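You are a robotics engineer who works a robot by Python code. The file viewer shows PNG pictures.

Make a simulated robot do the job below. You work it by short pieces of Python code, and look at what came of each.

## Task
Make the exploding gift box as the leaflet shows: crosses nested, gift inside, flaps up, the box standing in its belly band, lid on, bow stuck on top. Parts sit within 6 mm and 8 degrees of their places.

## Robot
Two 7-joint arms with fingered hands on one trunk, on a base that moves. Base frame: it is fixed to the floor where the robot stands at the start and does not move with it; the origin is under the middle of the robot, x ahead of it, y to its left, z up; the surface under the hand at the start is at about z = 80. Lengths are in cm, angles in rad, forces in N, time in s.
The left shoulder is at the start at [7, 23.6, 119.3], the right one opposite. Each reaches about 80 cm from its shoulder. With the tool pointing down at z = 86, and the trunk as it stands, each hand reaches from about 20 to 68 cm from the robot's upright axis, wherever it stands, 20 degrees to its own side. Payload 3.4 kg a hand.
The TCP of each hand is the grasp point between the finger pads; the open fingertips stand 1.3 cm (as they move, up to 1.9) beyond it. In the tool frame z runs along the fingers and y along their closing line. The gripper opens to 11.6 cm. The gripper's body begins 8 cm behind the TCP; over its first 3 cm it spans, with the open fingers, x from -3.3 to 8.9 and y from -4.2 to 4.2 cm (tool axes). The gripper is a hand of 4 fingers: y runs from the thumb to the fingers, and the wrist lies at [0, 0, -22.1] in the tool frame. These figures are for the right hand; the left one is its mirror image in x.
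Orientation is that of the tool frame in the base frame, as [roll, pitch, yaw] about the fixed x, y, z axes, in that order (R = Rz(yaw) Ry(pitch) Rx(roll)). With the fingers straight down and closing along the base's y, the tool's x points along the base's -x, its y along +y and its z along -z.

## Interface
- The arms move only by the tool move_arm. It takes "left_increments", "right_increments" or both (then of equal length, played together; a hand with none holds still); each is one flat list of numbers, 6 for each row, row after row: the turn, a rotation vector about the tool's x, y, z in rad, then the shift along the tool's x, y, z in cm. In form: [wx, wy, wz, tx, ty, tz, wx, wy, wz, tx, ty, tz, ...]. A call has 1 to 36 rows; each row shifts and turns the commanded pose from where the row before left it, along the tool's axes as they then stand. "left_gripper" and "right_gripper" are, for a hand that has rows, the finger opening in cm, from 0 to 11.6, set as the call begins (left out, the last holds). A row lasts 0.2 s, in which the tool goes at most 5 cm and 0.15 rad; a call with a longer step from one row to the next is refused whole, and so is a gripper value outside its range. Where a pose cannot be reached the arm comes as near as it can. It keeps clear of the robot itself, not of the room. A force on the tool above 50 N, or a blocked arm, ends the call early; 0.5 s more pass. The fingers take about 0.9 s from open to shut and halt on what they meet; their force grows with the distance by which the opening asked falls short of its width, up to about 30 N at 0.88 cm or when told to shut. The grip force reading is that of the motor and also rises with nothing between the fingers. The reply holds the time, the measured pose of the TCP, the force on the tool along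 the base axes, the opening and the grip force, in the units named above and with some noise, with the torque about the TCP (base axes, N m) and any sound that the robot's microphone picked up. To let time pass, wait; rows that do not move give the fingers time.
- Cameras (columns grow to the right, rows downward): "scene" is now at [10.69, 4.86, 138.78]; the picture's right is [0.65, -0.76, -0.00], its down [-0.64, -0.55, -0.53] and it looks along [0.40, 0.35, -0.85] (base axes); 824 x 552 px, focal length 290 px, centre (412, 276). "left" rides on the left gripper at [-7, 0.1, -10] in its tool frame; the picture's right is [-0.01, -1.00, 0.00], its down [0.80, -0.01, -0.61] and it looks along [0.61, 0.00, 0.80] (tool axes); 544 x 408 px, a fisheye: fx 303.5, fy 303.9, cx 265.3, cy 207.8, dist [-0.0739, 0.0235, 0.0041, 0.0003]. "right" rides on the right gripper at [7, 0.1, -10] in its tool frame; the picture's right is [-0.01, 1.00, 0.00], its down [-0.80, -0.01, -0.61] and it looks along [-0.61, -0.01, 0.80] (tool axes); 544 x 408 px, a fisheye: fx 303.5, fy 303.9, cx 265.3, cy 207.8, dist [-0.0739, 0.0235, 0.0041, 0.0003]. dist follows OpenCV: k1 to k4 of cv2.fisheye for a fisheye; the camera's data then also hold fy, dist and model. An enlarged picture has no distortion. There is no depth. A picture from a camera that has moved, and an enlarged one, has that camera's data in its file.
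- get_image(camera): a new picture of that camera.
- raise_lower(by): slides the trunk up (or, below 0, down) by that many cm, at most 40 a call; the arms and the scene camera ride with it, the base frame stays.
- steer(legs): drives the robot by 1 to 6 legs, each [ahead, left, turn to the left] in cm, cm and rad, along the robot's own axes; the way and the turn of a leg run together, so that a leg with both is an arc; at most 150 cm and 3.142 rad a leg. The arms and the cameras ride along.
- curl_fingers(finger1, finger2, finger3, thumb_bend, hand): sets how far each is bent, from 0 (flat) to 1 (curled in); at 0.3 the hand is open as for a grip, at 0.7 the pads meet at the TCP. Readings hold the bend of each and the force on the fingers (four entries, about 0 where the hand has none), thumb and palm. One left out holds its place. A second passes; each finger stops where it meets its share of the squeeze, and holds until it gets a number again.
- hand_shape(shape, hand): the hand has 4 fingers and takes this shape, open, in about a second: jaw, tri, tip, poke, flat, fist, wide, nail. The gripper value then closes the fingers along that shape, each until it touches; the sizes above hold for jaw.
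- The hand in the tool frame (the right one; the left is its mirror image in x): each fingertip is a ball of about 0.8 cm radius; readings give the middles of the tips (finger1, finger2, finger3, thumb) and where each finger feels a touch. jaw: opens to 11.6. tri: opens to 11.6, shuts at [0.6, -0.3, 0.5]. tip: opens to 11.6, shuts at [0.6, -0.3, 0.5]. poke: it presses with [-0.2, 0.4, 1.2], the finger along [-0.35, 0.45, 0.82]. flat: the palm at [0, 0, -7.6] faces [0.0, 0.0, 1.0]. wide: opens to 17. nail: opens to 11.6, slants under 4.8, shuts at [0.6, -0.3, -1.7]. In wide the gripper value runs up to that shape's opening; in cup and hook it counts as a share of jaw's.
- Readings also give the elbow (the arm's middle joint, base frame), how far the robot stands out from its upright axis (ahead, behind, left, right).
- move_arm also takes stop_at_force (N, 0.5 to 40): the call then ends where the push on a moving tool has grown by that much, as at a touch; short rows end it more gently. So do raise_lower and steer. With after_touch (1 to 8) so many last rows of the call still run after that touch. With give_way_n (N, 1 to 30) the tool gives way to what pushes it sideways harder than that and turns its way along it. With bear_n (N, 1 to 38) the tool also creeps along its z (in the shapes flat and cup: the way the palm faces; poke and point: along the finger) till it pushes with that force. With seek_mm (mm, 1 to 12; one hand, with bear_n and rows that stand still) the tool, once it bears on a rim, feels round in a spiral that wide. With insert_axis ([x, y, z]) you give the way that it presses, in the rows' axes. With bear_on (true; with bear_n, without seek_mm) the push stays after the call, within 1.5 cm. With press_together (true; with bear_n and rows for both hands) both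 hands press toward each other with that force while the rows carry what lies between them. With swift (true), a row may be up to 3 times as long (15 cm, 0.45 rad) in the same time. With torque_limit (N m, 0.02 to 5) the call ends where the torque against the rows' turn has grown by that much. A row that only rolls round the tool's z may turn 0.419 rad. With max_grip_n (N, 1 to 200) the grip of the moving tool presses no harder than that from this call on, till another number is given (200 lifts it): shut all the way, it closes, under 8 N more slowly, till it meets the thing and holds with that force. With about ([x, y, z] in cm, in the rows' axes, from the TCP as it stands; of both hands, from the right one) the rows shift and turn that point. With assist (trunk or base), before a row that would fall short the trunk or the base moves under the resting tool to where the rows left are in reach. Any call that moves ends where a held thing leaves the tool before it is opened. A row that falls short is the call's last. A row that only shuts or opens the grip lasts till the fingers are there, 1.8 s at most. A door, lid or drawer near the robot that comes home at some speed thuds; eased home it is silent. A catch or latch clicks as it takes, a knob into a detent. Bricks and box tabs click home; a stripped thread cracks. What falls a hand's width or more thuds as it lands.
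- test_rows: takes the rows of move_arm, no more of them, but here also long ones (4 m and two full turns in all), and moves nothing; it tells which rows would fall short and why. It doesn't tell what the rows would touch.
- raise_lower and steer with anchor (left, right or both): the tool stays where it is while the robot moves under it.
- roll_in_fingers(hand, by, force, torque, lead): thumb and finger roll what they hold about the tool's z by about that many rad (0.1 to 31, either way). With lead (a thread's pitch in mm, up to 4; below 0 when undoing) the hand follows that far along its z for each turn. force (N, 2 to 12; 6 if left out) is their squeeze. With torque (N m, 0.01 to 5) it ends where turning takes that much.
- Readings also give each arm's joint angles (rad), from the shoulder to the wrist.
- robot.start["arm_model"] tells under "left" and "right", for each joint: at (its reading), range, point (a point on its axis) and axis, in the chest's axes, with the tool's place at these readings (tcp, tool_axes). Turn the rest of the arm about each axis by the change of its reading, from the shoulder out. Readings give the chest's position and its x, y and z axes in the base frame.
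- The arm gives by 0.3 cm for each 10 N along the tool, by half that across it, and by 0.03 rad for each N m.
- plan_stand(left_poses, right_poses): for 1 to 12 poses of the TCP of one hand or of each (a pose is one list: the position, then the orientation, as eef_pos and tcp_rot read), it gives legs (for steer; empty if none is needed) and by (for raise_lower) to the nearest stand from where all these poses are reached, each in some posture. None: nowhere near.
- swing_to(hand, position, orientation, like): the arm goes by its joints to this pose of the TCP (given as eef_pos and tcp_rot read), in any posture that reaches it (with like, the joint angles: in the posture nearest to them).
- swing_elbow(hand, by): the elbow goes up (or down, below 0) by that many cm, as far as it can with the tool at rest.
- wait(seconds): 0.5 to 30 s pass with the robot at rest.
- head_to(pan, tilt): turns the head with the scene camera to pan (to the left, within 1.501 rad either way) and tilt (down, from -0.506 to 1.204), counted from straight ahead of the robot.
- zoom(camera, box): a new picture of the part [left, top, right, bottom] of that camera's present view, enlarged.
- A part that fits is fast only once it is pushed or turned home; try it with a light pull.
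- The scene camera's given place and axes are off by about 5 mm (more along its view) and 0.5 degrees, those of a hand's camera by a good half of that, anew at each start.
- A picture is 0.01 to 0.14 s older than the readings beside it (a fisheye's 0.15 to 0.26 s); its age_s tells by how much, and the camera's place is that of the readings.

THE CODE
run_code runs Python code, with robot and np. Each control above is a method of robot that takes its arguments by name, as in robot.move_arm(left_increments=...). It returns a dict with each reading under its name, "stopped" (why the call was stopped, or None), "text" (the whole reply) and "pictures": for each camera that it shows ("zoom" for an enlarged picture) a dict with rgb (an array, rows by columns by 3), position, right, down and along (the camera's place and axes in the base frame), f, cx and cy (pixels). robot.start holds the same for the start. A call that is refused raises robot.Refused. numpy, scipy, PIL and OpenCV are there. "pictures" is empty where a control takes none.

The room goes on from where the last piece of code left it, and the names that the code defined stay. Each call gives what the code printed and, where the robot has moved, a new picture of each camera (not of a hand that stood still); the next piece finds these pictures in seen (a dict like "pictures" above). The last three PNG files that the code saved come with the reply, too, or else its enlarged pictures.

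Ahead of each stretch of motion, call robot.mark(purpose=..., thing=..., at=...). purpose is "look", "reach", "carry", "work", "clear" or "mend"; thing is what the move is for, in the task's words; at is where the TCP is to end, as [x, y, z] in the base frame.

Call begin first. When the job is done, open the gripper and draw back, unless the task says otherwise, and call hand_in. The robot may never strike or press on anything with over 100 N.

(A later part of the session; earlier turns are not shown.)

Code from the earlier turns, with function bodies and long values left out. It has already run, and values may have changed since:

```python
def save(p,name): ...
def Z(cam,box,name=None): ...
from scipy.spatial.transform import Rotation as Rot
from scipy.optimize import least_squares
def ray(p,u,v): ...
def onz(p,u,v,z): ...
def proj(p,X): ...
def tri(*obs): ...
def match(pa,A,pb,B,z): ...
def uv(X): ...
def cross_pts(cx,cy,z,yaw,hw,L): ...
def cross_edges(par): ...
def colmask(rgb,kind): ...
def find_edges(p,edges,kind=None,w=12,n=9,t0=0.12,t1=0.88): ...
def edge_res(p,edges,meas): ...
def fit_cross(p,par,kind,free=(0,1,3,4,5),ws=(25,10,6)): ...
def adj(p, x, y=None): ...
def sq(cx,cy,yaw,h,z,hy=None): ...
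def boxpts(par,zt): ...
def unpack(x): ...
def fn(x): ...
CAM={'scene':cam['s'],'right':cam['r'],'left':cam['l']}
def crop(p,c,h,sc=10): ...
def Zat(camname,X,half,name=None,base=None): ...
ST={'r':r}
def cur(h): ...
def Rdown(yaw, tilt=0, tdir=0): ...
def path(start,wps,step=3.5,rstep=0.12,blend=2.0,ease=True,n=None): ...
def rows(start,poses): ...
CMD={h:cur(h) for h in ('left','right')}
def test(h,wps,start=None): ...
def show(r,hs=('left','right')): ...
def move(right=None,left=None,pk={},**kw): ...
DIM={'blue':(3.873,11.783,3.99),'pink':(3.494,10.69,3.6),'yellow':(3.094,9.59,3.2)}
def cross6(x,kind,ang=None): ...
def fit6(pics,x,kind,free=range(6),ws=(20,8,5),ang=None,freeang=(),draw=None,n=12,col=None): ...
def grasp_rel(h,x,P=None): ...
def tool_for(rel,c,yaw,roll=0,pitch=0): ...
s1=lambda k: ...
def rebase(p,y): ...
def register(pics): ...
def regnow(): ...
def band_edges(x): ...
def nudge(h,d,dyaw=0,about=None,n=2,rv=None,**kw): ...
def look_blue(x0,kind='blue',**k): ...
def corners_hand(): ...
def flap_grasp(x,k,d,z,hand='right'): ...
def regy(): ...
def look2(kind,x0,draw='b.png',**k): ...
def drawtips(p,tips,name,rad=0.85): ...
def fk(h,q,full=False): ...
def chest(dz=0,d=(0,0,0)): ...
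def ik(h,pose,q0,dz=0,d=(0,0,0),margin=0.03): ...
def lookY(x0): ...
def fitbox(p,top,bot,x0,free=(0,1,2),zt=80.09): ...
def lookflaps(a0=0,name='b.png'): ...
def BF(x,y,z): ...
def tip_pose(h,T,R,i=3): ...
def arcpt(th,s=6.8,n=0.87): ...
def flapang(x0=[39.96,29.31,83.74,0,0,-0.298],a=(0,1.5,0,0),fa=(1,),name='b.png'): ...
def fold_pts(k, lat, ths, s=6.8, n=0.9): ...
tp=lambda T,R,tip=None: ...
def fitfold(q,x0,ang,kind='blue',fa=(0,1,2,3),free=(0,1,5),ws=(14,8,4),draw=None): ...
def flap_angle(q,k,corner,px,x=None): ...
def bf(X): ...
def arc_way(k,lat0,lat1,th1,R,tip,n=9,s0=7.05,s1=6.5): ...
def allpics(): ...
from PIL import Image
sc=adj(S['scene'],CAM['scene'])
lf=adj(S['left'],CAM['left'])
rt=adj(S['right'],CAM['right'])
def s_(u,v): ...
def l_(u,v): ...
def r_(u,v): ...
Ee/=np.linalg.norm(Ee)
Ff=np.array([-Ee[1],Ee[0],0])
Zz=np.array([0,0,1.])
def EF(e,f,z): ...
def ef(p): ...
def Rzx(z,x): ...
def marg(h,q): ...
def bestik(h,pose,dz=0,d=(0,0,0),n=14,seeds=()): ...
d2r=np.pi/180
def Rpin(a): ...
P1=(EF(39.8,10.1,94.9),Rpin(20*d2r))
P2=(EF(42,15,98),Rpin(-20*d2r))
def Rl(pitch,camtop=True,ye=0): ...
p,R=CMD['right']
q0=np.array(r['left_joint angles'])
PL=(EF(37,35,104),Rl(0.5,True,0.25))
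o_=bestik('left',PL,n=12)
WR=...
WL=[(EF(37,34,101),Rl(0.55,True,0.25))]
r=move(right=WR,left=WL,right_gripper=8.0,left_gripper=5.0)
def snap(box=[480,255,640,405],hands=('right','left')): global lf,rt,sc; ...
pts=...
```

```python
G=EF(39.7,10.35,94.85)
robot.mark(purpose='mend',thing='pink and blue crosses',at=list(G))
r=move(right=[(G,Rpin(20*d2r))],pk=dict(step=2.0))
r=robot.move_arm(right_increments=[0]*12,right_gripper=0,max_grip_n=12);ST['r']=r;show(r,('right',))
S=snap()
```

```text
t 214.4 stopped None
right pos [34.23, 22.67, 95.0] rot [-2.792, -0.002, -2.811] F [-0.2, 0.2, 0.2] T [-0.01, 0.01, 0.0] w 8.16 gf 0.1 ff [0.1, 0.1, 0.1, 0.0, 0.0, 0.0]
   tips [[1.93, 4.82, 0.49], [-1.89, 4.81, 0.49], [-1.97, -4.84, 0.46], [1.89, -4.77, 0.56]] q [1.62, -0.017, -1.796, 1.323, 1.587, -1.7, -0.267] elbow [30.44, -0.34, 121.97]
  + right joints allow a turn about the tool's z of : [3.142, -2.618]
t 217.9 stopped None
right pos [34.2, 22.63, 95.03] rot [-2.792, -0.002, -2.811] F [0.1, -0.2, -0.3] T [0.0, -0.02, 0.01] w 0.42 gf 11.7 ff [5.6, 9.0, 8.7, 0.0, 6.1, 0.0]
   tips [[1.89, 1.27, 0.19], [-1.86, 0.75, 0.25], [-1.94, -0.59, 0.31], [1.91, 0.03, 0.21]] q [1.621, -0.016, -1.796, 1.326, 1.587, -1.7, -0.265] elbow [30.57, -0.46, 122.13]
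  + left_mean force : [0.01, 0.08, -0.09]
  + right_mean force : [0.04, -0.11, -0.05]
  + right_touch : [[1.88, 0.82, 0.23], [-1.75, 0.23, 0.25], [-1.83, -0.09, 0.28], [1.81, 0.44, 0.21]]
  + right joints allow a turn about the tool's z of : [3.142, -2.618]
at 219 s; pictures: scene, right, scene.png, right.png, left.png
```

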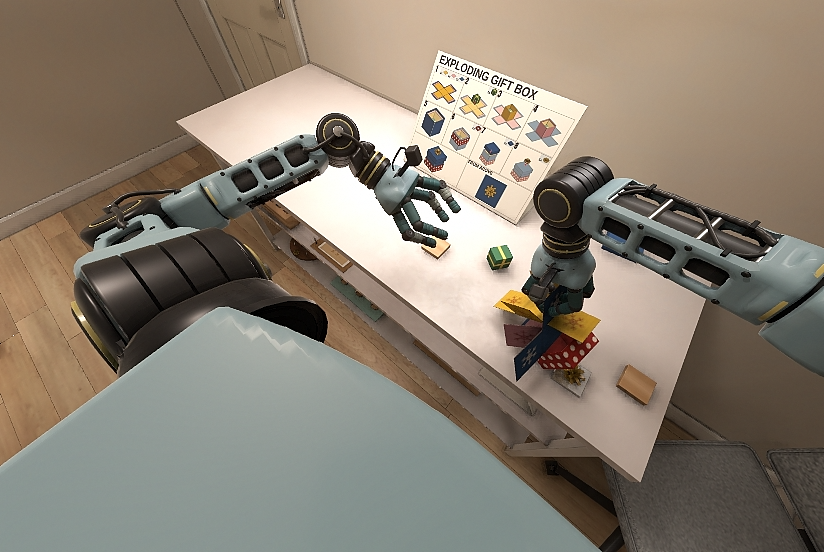

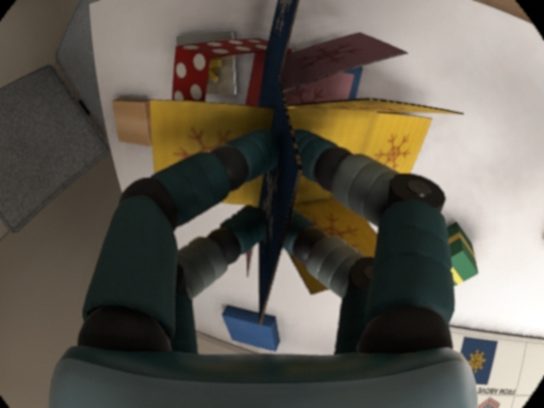

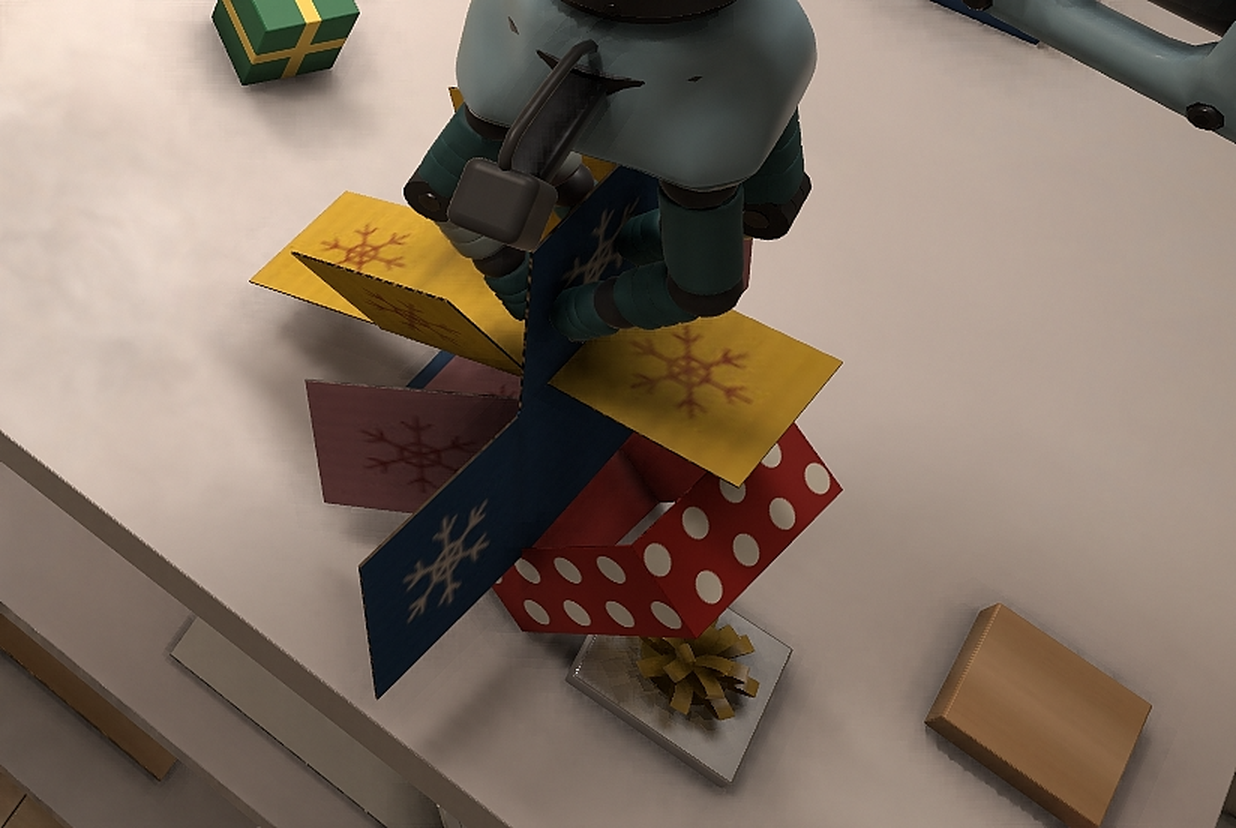

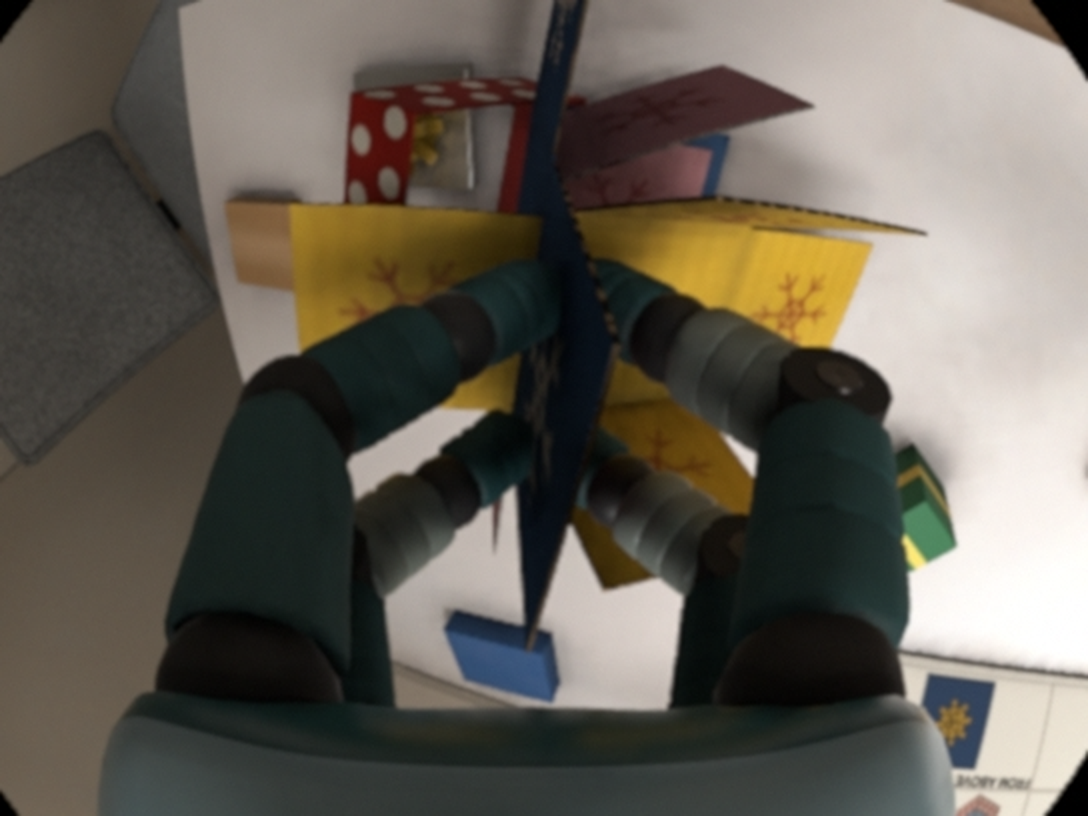

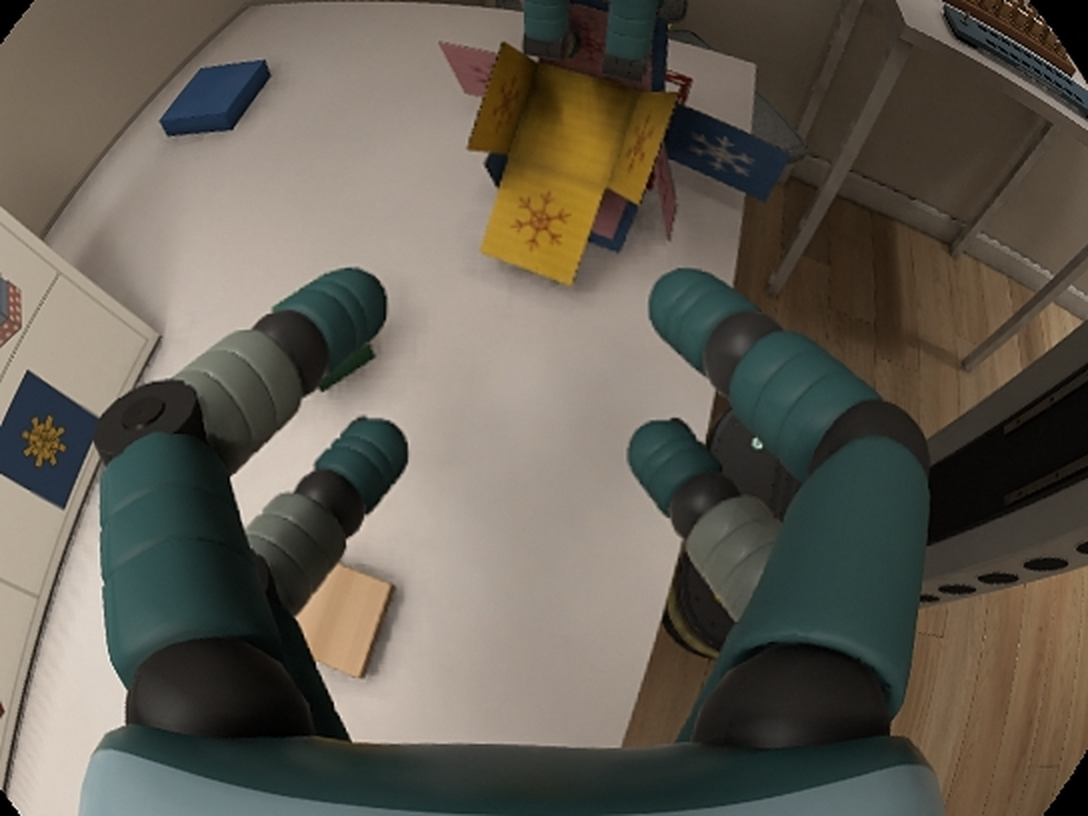

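```python
G=EF(42,16.5,98.5)
robot.mark(purpose='mend',thing='pink and blue crosses',at=list(G))
r=move(right=[(EF(40.5,13,96.8),Rpin(10*d2r)),(G,Rpin(-15*d2r))],pk=dict(step=1.2,rstep=0.07),stop_at_force=8)
S=snap([465,235,625,385])
```

```text
t 223.0 stopped None
right pos [34.46, 29.07, 98.64] rot [2.883, 0.002, -2.812] F [-0.2, -0.2, 0.8] T [0.03, 0.02, -0.02] w 0.15 gf 11.8 ff [7.5, 10.2, 9.3, 0.0, 8.1, 0.1]
   tips [[1.89, 1.27, 0.19], [-1.91, 0.85, 0.38], [-1.98, -0.45, 0.36], [1.91, 0.03, 0.21]] q [1.515, 0.234, -1.552, 1.48, 1.602, -1.325, -0.36] elbow [32.66, -6.77, 120.39]
  + right_touch : [[1.95, 0.82, 0.21], [-1.84, 0.24, 0.38], [-1.88, 0.01, 0.26], [1.85, 0.63, 0.19]]
  + right joints allow a turn about the tool's z of : [3.316, -2.618]
at 224 s; pictures: scene, right, scene.png, right.png, left.png
```

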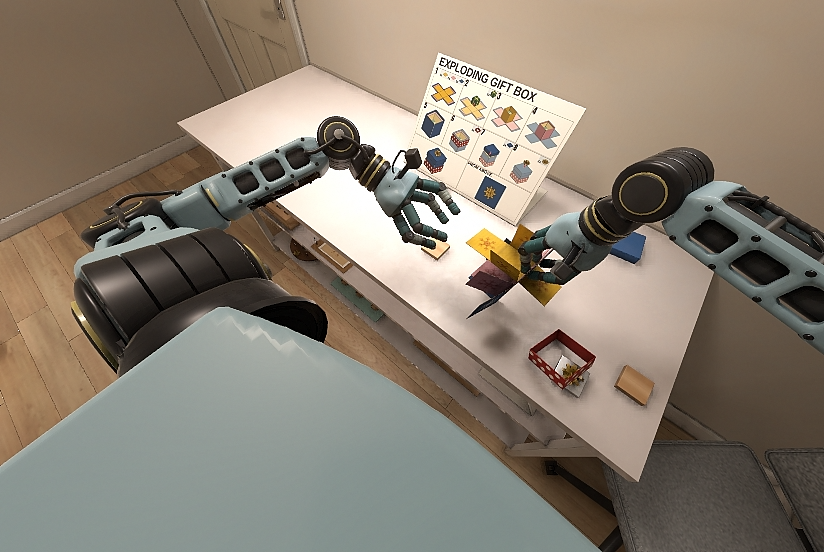

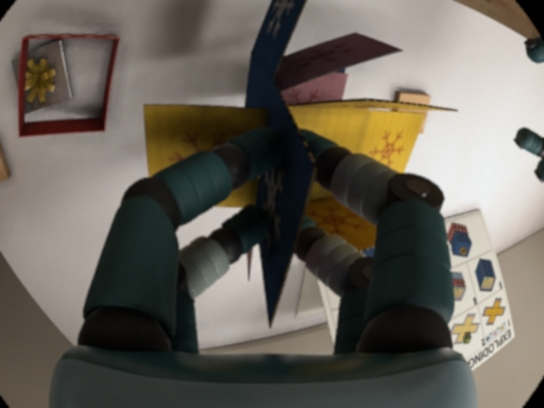

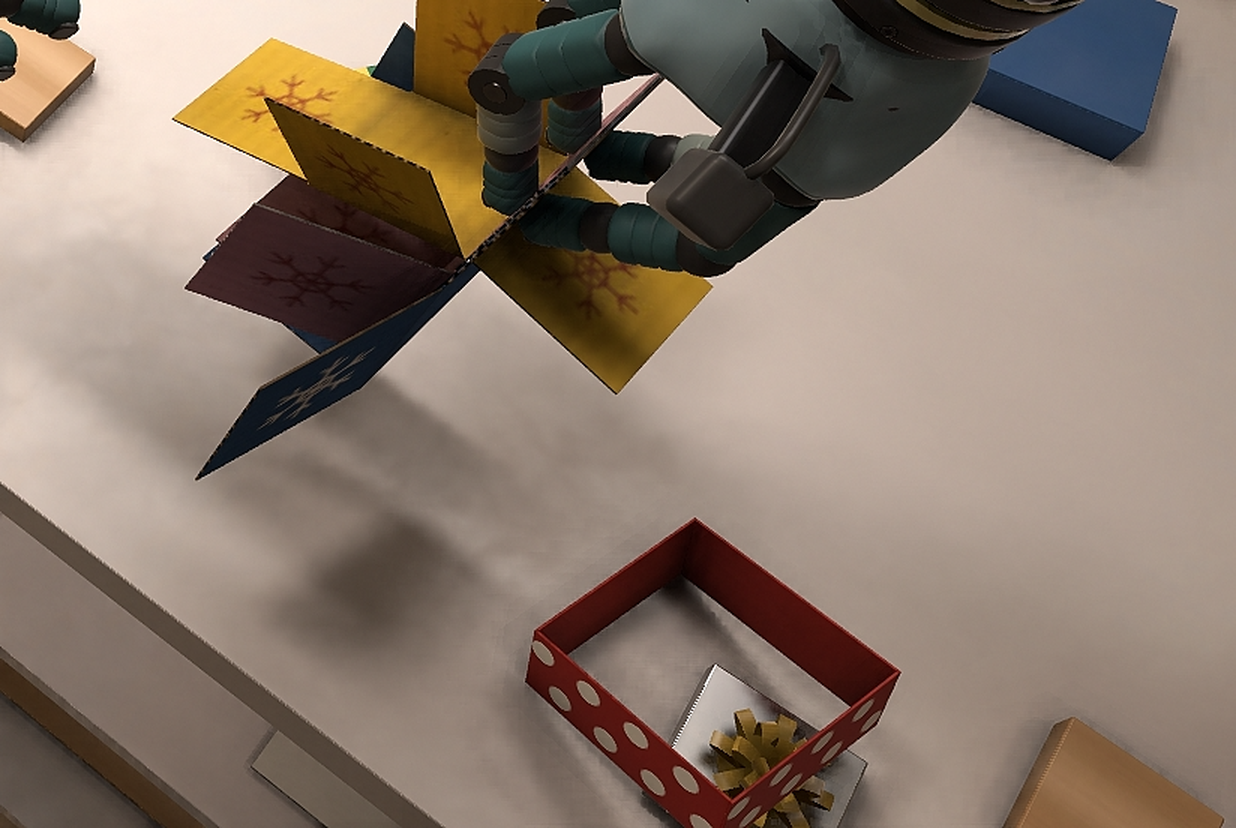

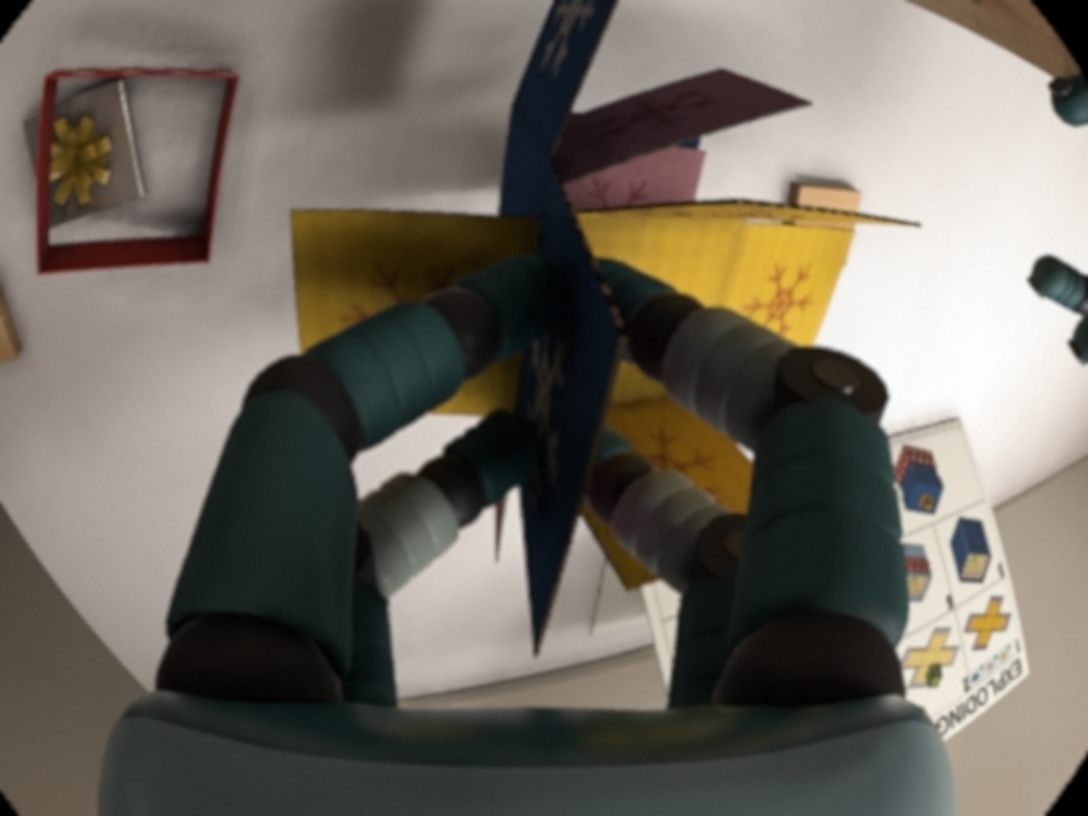

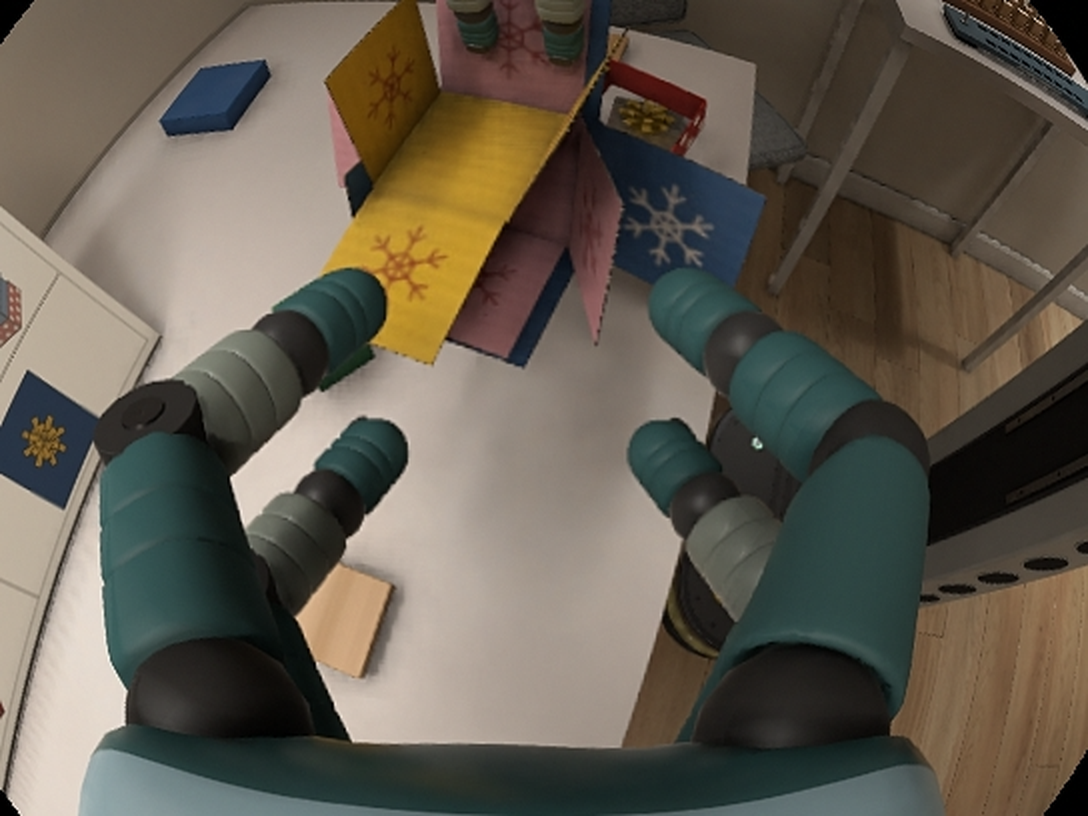

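```python
pts={'yelA tipB':[s_(173,119),l_(433,364),r_(851,228)],'yelA tipD':[s_(272,39)],
'yelB tipA':[s_(264,97),r_(921,225),l_(629,28)],'yelB tipC':[s_(429,170),r_(737,201)],
'yel AB':[l_(506,222),r_(745,222)],'yel CB':[s_(467,260),l_(573,113),r_(578,212)],
'yel AD':[l_(376,184),s_(414,90)],
'yelC tipD':[s_(712,287)],'yelC tipB':[s_(616,393),r_(292,210)],
'pinkB tipC':[s_(185,289),r_(810,102),l_(597,345)],'pinkB 2':[s_(257,203),r_(810,102),l_(623,205)],
'blueB tipA':[s_(196,479)],'blueB tipC':[s_(261,388),l_(767,198)],
'pinkA tipB':[s_(216,239),l_(509,360),r_(705,152)],
}
for k,v in pts.items():
    if len(v)>1: X,e=tri(*v);print(k,ef(X),e)
```

```text
yelA tipB [41.02 30.14 92.38] [0.89, 0.47, 0.55]
yelB tipA [ 36.87  23.98 102.14] [1.62, 1.23, 1.2]
yelB tipC [38.07 20.09 99.88] [0.2, 0.2]
yel AB [40.5  24.36 94.12] [0.0, 0.0]
yel CB [39.48 18.24 95.37] [0.33, 0.11, 0.3]
yel AD [46.61 23.15 93.36] [0.28, 0.28]
yelC tipB [39.06 11.73 93.99] [0.0, 0.0]
pinkB tipC [35.9  26.75 91.56] [1.72, 1.52, 0.4]
pinkB 2 [36.21 24.31 96.43] [0.08, 0.01, 0.07]
blueB tipC [30.87 20.64 95.5 ] [0.03, 0.03]
pinkA tipB [39.83 26.64 87.36] [0.2, 0.08, 0.16]
at 224 s; pictures: none, as the robot has not moved
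```

```python
pts={'yelA tipB':[s_(173,119),l_(433,364)],
'yelB tipA':[s_(264,97),r_(921,225)],'yelB tipA2':[s_(264,97),l_(606,62)],'yelB tipC':[s_(429,170),l_(629,28)],
'yel CB':[s_(467,260),l_(573,113)],
}
for k,v in pts.items():
    X,e=tri(*v);print(k,ef(X),e)
for z in (92,93,94): print(z,ef(onz(*s_(272,39),z)),ef(onz(*s_(173,119),z)))
from PIL import ImageDraw
# own model fit from hand-picked corners
def cpts(x,kind,ang):
    w,L,b=DIM[kind];R=Rot.from_rotvec(x[3:6]).as_matrix();out={}
    for i,nm in enumerate('DABC'):
        a=i*np.pi/2;d=np.array([np.cos(a),np.sin(a),0]);t=np.array([-np.sin(a),np.cos(a),0])
        for s,lab in ((1,'DABC'[(i+1)%4]),(-1,'DABC'[(i-1)%4])):
            out[nm+'h'+lab]=x[:3]+R@(b*d+s*w*t)
            out[nm+'t'+lab]=x[:3]+R@(b*d+s*w*t+(L-b)*(np.cos(ang[i])*d+np.sin(ang[i])*Zz))
    return out
def fitc(obs,kind,x0,a0):
    def fn(v):
        P=cpts(v[:6],kind,v[6:]);res=[]
        for k,ls in obs.items():
            for p,u,vv in ls: res+=list((np.array(proj(p,P[k])).ravel()-[u,vv])/p['f']*np.linalg.norm(P[k]-p['position']))
        return np.r_[res,0.01*(v[6:]-a0)]
    s=least_squares(fn,np.r_[x0,a0],loss='soft_l1',f_scale=0.1);return s.x,np.round(s.fun[:-4].reshape(-1,2),2)
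obs={'AtB':[s_(173,119),l_(433,364)],'AtD':[s_(272,39)],'BtA':[s_(264,97),r_(921,225)],'BtC':[s_(429,170),l_(629,28),r_(737,201)],
'BhA':[l_(506,222)],'BhC':[l_(573,113),s_(467,260)],'DhA':[l_(376,184)],'DhC':[l_(441,90)],'DtA':[l_(327,79)],'CtB':[s_(616,393),r_(292,210)],'CtD':[s_(712,287)]}
v,res=fitc(obs,'yellow',np.r_[EF(43,21,94),0,0,0.32],np.array([1.3,0,1.2,-.2]))
print(v,res.tolist());PY=cpts(v[:6],'yellow',v[6:]);print({k:ef(p).tolist() for k,p in PY.items()})
```

```text
yelA tipB [41.47 29.85 91.08] [0.48, 0.48]
yelB tipA [38.2  25.98 99.25] [0.28, 0.28]
yelB tipA2 [ 36.65  25.04 102.22] [0.87, 0.87]
yelB tipC [ 37.32  20.04 101.24] [0.08, 0.08]
yel CB [39.56 17.95 95.07] [0.08, 0.08]
92 [46.01 28.92 92.  ] [40.3  29.72 92.  ]
93 [45.19 28.65 93.  ] [39.6  29.44 93.  ]
94 [44.37 28.38 94.  ] [38.9  29.15 94.  ]
[34.273 33.475 94.363 -0.181  0.033  0.207  1.621 -0.289  1.143 -0.331] [[0.1, -0.03], [0.69, 0.54], [0.15, -0.05], [0.64, -0.33], [0.0, -0.11], [0.63, 0.39], [-0.02, 0.01], [0.2, -0.09], [0.2, -0.03], [-0.2, 0.01], [-0.16, -0.12], [-0.03, 0.13], [-0.02, -0.07], [-0.01, 0.43], [-0.01, 0.03], [-0.03, -0.08], [0.04, -0.01]]
{'DhA': [46.7, 23.38, 93.65], 'DtA': [46.85, 24.49, 99.95], 'DhC': [46.01, 17.32, 94.74], 'DtC': [46.16, 18.44, 101.03], 'AhB': [40.48, 24.25, 93.96], 'AtB': [41.03, 29.93, 91.09], 'AhD': [46.61, 23.49, 93.64], 'AtD': [47.16, 29.18, 90.77], 'BhC': [39.67, 18.11, 95.07], 'BtC': [37.46, 19.41, 100.92], 'BhA': [40.36, 24.16, 93.98], 'BtA': [38.15, 25.46, 99.84], 'ChD': [45.9, 17.23, 94.77], 'CtD': [45.07, 10.97, 93.79], 'ChB': [39.76, 17.99, 95.08], 'CtB': [38.94, 11.73, 94.1]}
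at 224 s; pictures: none, as the robot has not moved
```

```python
dY=(0.1*Ee+Ff);dY/=np.linalg.norm(dY)
RLh=Rzx(-dY-0.05*Zz,-Ee)
GY=EF(43.85,27.2,93.0)
WL=[(GY+8*dY+0.4*Zz,RLh),(GY,RLh)]
test('left',WL+[(GY+10*dY,RLh)])
robot.mark(purpose='mend',thing='yellow cross',at=list(GY))
r=move(left=WL,left_gripper=6.5,pk=dict(step=2.0,blend=1.5))
S=snap([440,215,600,365])
```

```text
every row is in reach
left fingertips at the last pose, as now bent (base frame): [[32.4, 49.8, 89.7], [28.7, 48.9, 89.7], [28.8, 48.6, 96.3], [32.5, 49.5, 96.3]]
t 232.9 stopped None
left pos [32.8, 40.03, 93.09] rot [-1.621, 0.0, -2.918] F [-0.7, 0.5, -0.7] T [-0.02, 0.03, 0.0] w 6.4 gf 0.0 ff [0.0, 0.0, 0.1, 0.0, 0.0, 0.0]
   tips [[-1.85, 3.98, 0.37], [1.85, 4.0, 0.48], [1.85, -4.01, 0.54], [-1.86, -3.9, 0.42]] q [0.541, 0.621, -0.543, 0.991, -0.838, 1.606, -1.806] elbow [0.08, 51.31, 103.34]
  + right_touch : [[1.89, 0.74, 0.16], [-1.79, 0.29, 0.37], [-1.89, 0.17, 0.3], [1.84, 0.49, 0.27]]
  + left joints allow a turn about the tool's z of : [1.222, -5.061]
at 234 s; pictures: scene, left, scene.png, right.png, left.png
```

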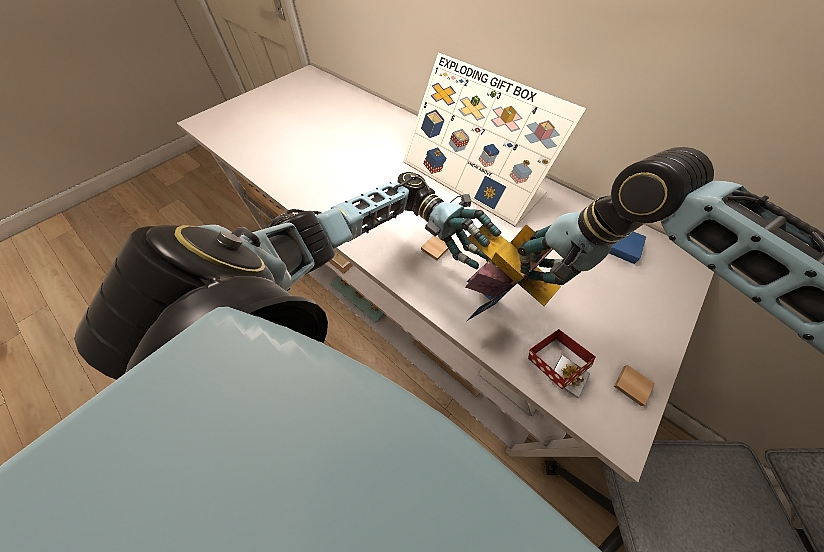

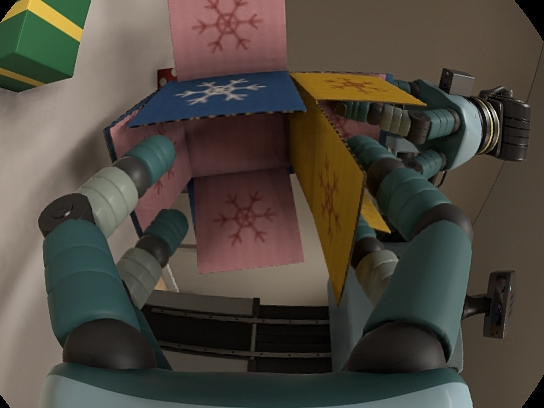

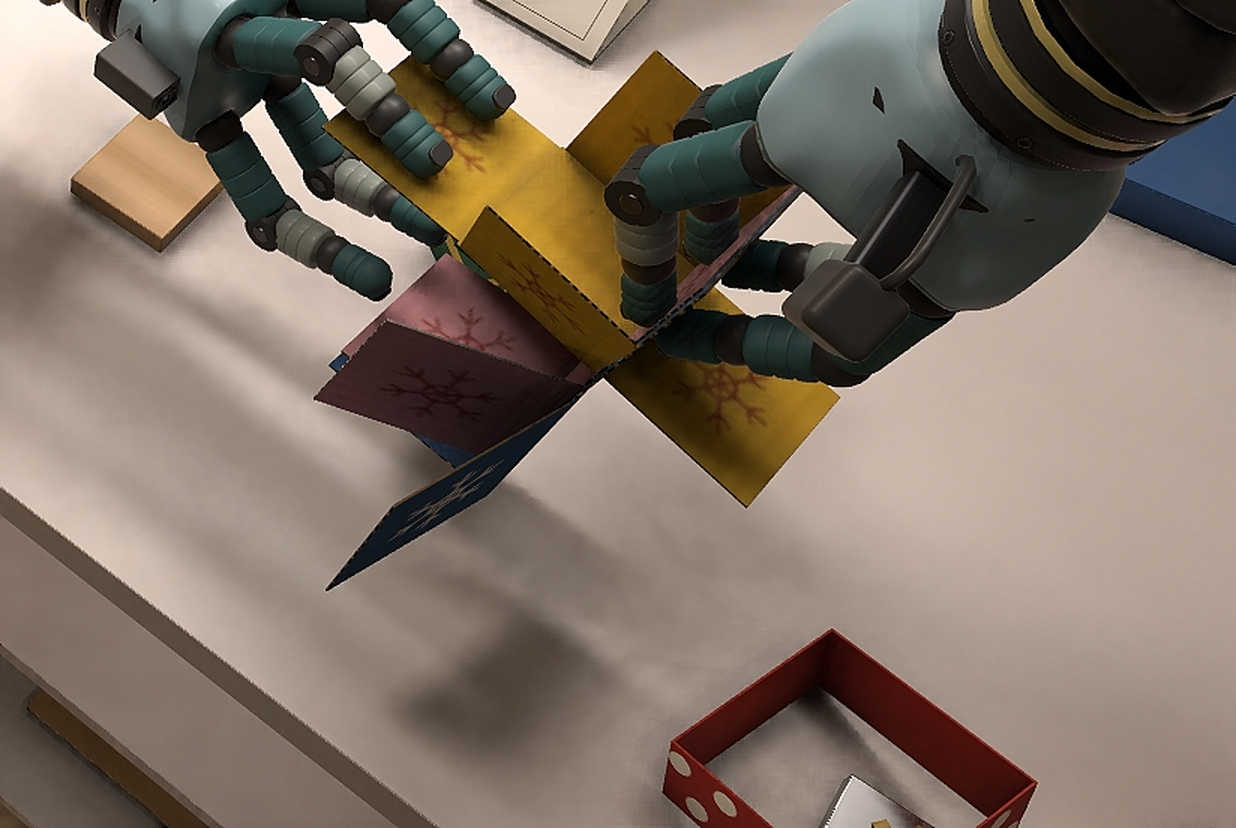

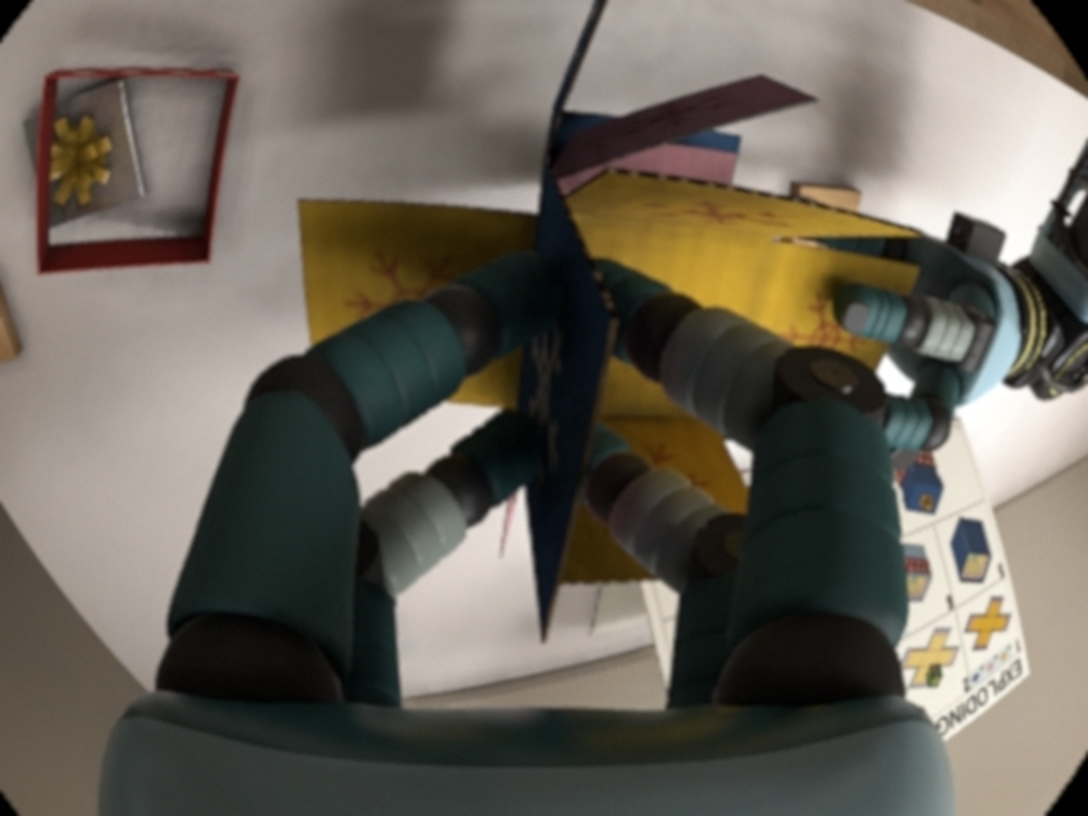

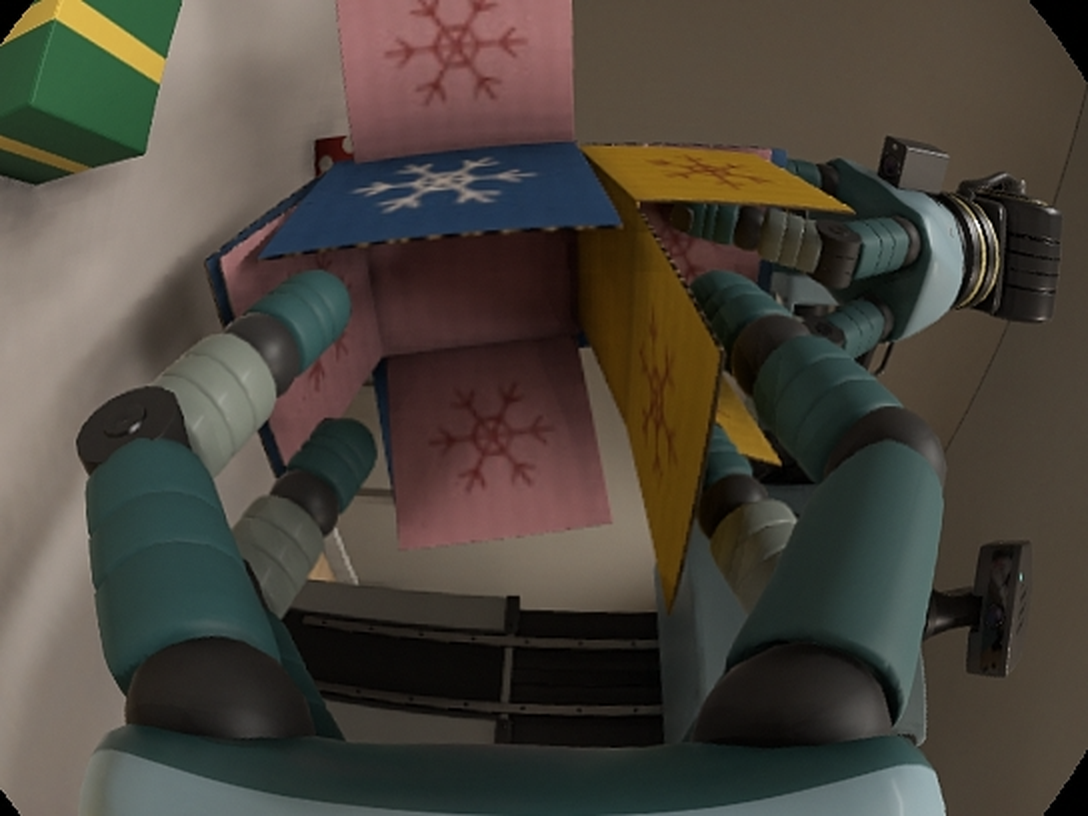

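```python
GY2=GY+1.9*Zz
robot.mark(purpose='mend',thing='yellow cross',at=list(GY2))
r=move(left=[(GY2,RLh)],left_gripper=0,max_grip_n=14,pk=dict(n=5))
robot.mark(purpose='mend',thing='yellow cross',at=list(GY2+9*dY))
r=move(left=[(GY2+9*dY,RLh)],pk=dict(step=0.5,ease=False),stop_at_force=10)
show(r)
S=snap([440,215,600,365])
```

```text
t 236.7 stopped None
left pos [32.77, 39.93, 94.9] rot [-1.621, -0.002, -2.918] F [0.3, 1.0, -1.0] T [0.02, 0.03, -0.02] w 0.13 gf 0.2 ff [0.1, 0.0, 0.0, 0.0, 0.0, 0.0]
   tips [[-1.89, 1.38, 0.39], [1.91, 1.11, 0.5], [1.93, -0.91, 0.5], [-1.92, -0.61, 0.48]] q [0.525, 0.656, -0.525, 1.079, -0.82, 1.58, -1.749] elbow [-0.6, 52.24, 103.5]
  + right_touch : [[1.92, 0.83, 0.25], [-1.76, 0.46, 0.48], [-1.91, 0.25, 0.29], [1.79, 0.63, 0.28]]
  + left joints allow a turn about the tool's z of : [1.396, -5.061]
t 238.4 stopped stopped in row 5 (left hand): the force on the tool changed by as much as was asked; the commanded pose now lies on the row's line, as far along as the tool got
left pos [32.56, 40.96, 95.01] rot [-1.621, 0.0, -2.916] F [1.0, -2.4, 1.3] T [-0.03, -0.02, 0.02] w 0.04 gf 14.3 ff [10.2, 11.4, 10.7, 0.1, 11.1, 0.0]
   tips [[-1.94, 0.95, 0.4], [1.85, 0.8, 0.45], [1.95, -0.41, 0.33], [-1.89, -0.22, 0.24]] q [0.532, 0.667, -0.52, 1.058, -0.815, 1.604, -1.756] elbow [-0.47, 52.37, 103.76]
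  + left_touch : [[-1.94, 0.44, 0.33], [1.75, 0.27, 0.34], [1.89, 0.22, 0.37], [-1.8, 0.42, 0.43]]
  + right_touch : [[1.91, 0.9, 0.29], [-1.86, 0.52, 0.51], [-1.99, 0.33, 0.34], [1.74, 0.73, 0.2]]
  + left joints allow a turn about the tool's z of : [1.222, -5.061]
  + stopped in row 5 (left hand) : the force on the tool changed by as much as was asked; the commanded pose now lies on the row's line, as far along as the tool got
t 238.4 stopped stopped in row 5 (left hand): the force on the tool changed by as much as was asked; the commanded pose now lies on the row's line, as far along as the tool got
left pos [32.56, 40.96, 95.01] rot [-1.621, 0.0, -2.916] F [1.0, -2.4, 1.3] T [-0.03, -0.02, 0.02] w 0.04 gf 14.3 ff [10.2, 11.4, 10.7, 0.1, 11.1, 0.0]
   tips [[-1.94, 0.95, 0.4], [1.85, 0.8, 0.45], [1.95, -0.41, 0.33], [-1.89, -0.22, 0.24]] q [0.532, 0.667, -0.52, 1.058, -0.815, 1.604, -1.756] elbow [-0.47, 52.37, 103.76]
right pos [34.42, 29.28, 98.49] rot [2.877, -0.001, -2.81] F [-0.1, 1.5, -0.5] T [0.03, 0.05, 0.01] w 0.0 gf 11.6 ff [8.9, 11.0, 9.8, 0.1, 8.4, 0.0]
   tips [[1.95, 1.45, 0.33], [-1.89, 0.87, 0.51], [-1.96, -0.27, 0.23], [1.85, 0.17, 0.17]] q [1.511, 0.229, -1.55, 1.477, 1.602, -1.321, -0.36] elbow [32.65, -6.94, 120.1]
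  + left_touch : [[-1.94, 0.44, 0.33], [1.75, 0.27, 0.34], [1.89, 0.22, 0.37], [-1.8, 0.42, 0.43]]
  + right_touch : [[1.91, 0.9, 0.29], [-1.86, 0.52, 0.51], [-1.99, 0.33, 0.34], [1.74, 0.73, 0.2]]
  + left joints allow a turn about the tool's z of : [1.222, -5.061]
  + stopped in row 5 (left hand) : the force on the tool changed by as much as was asked; the commanded pose now lies on the row's line, as far along as the tool got
at 239 s; pictures: scene, left, scene.png, right.png, left.png
```

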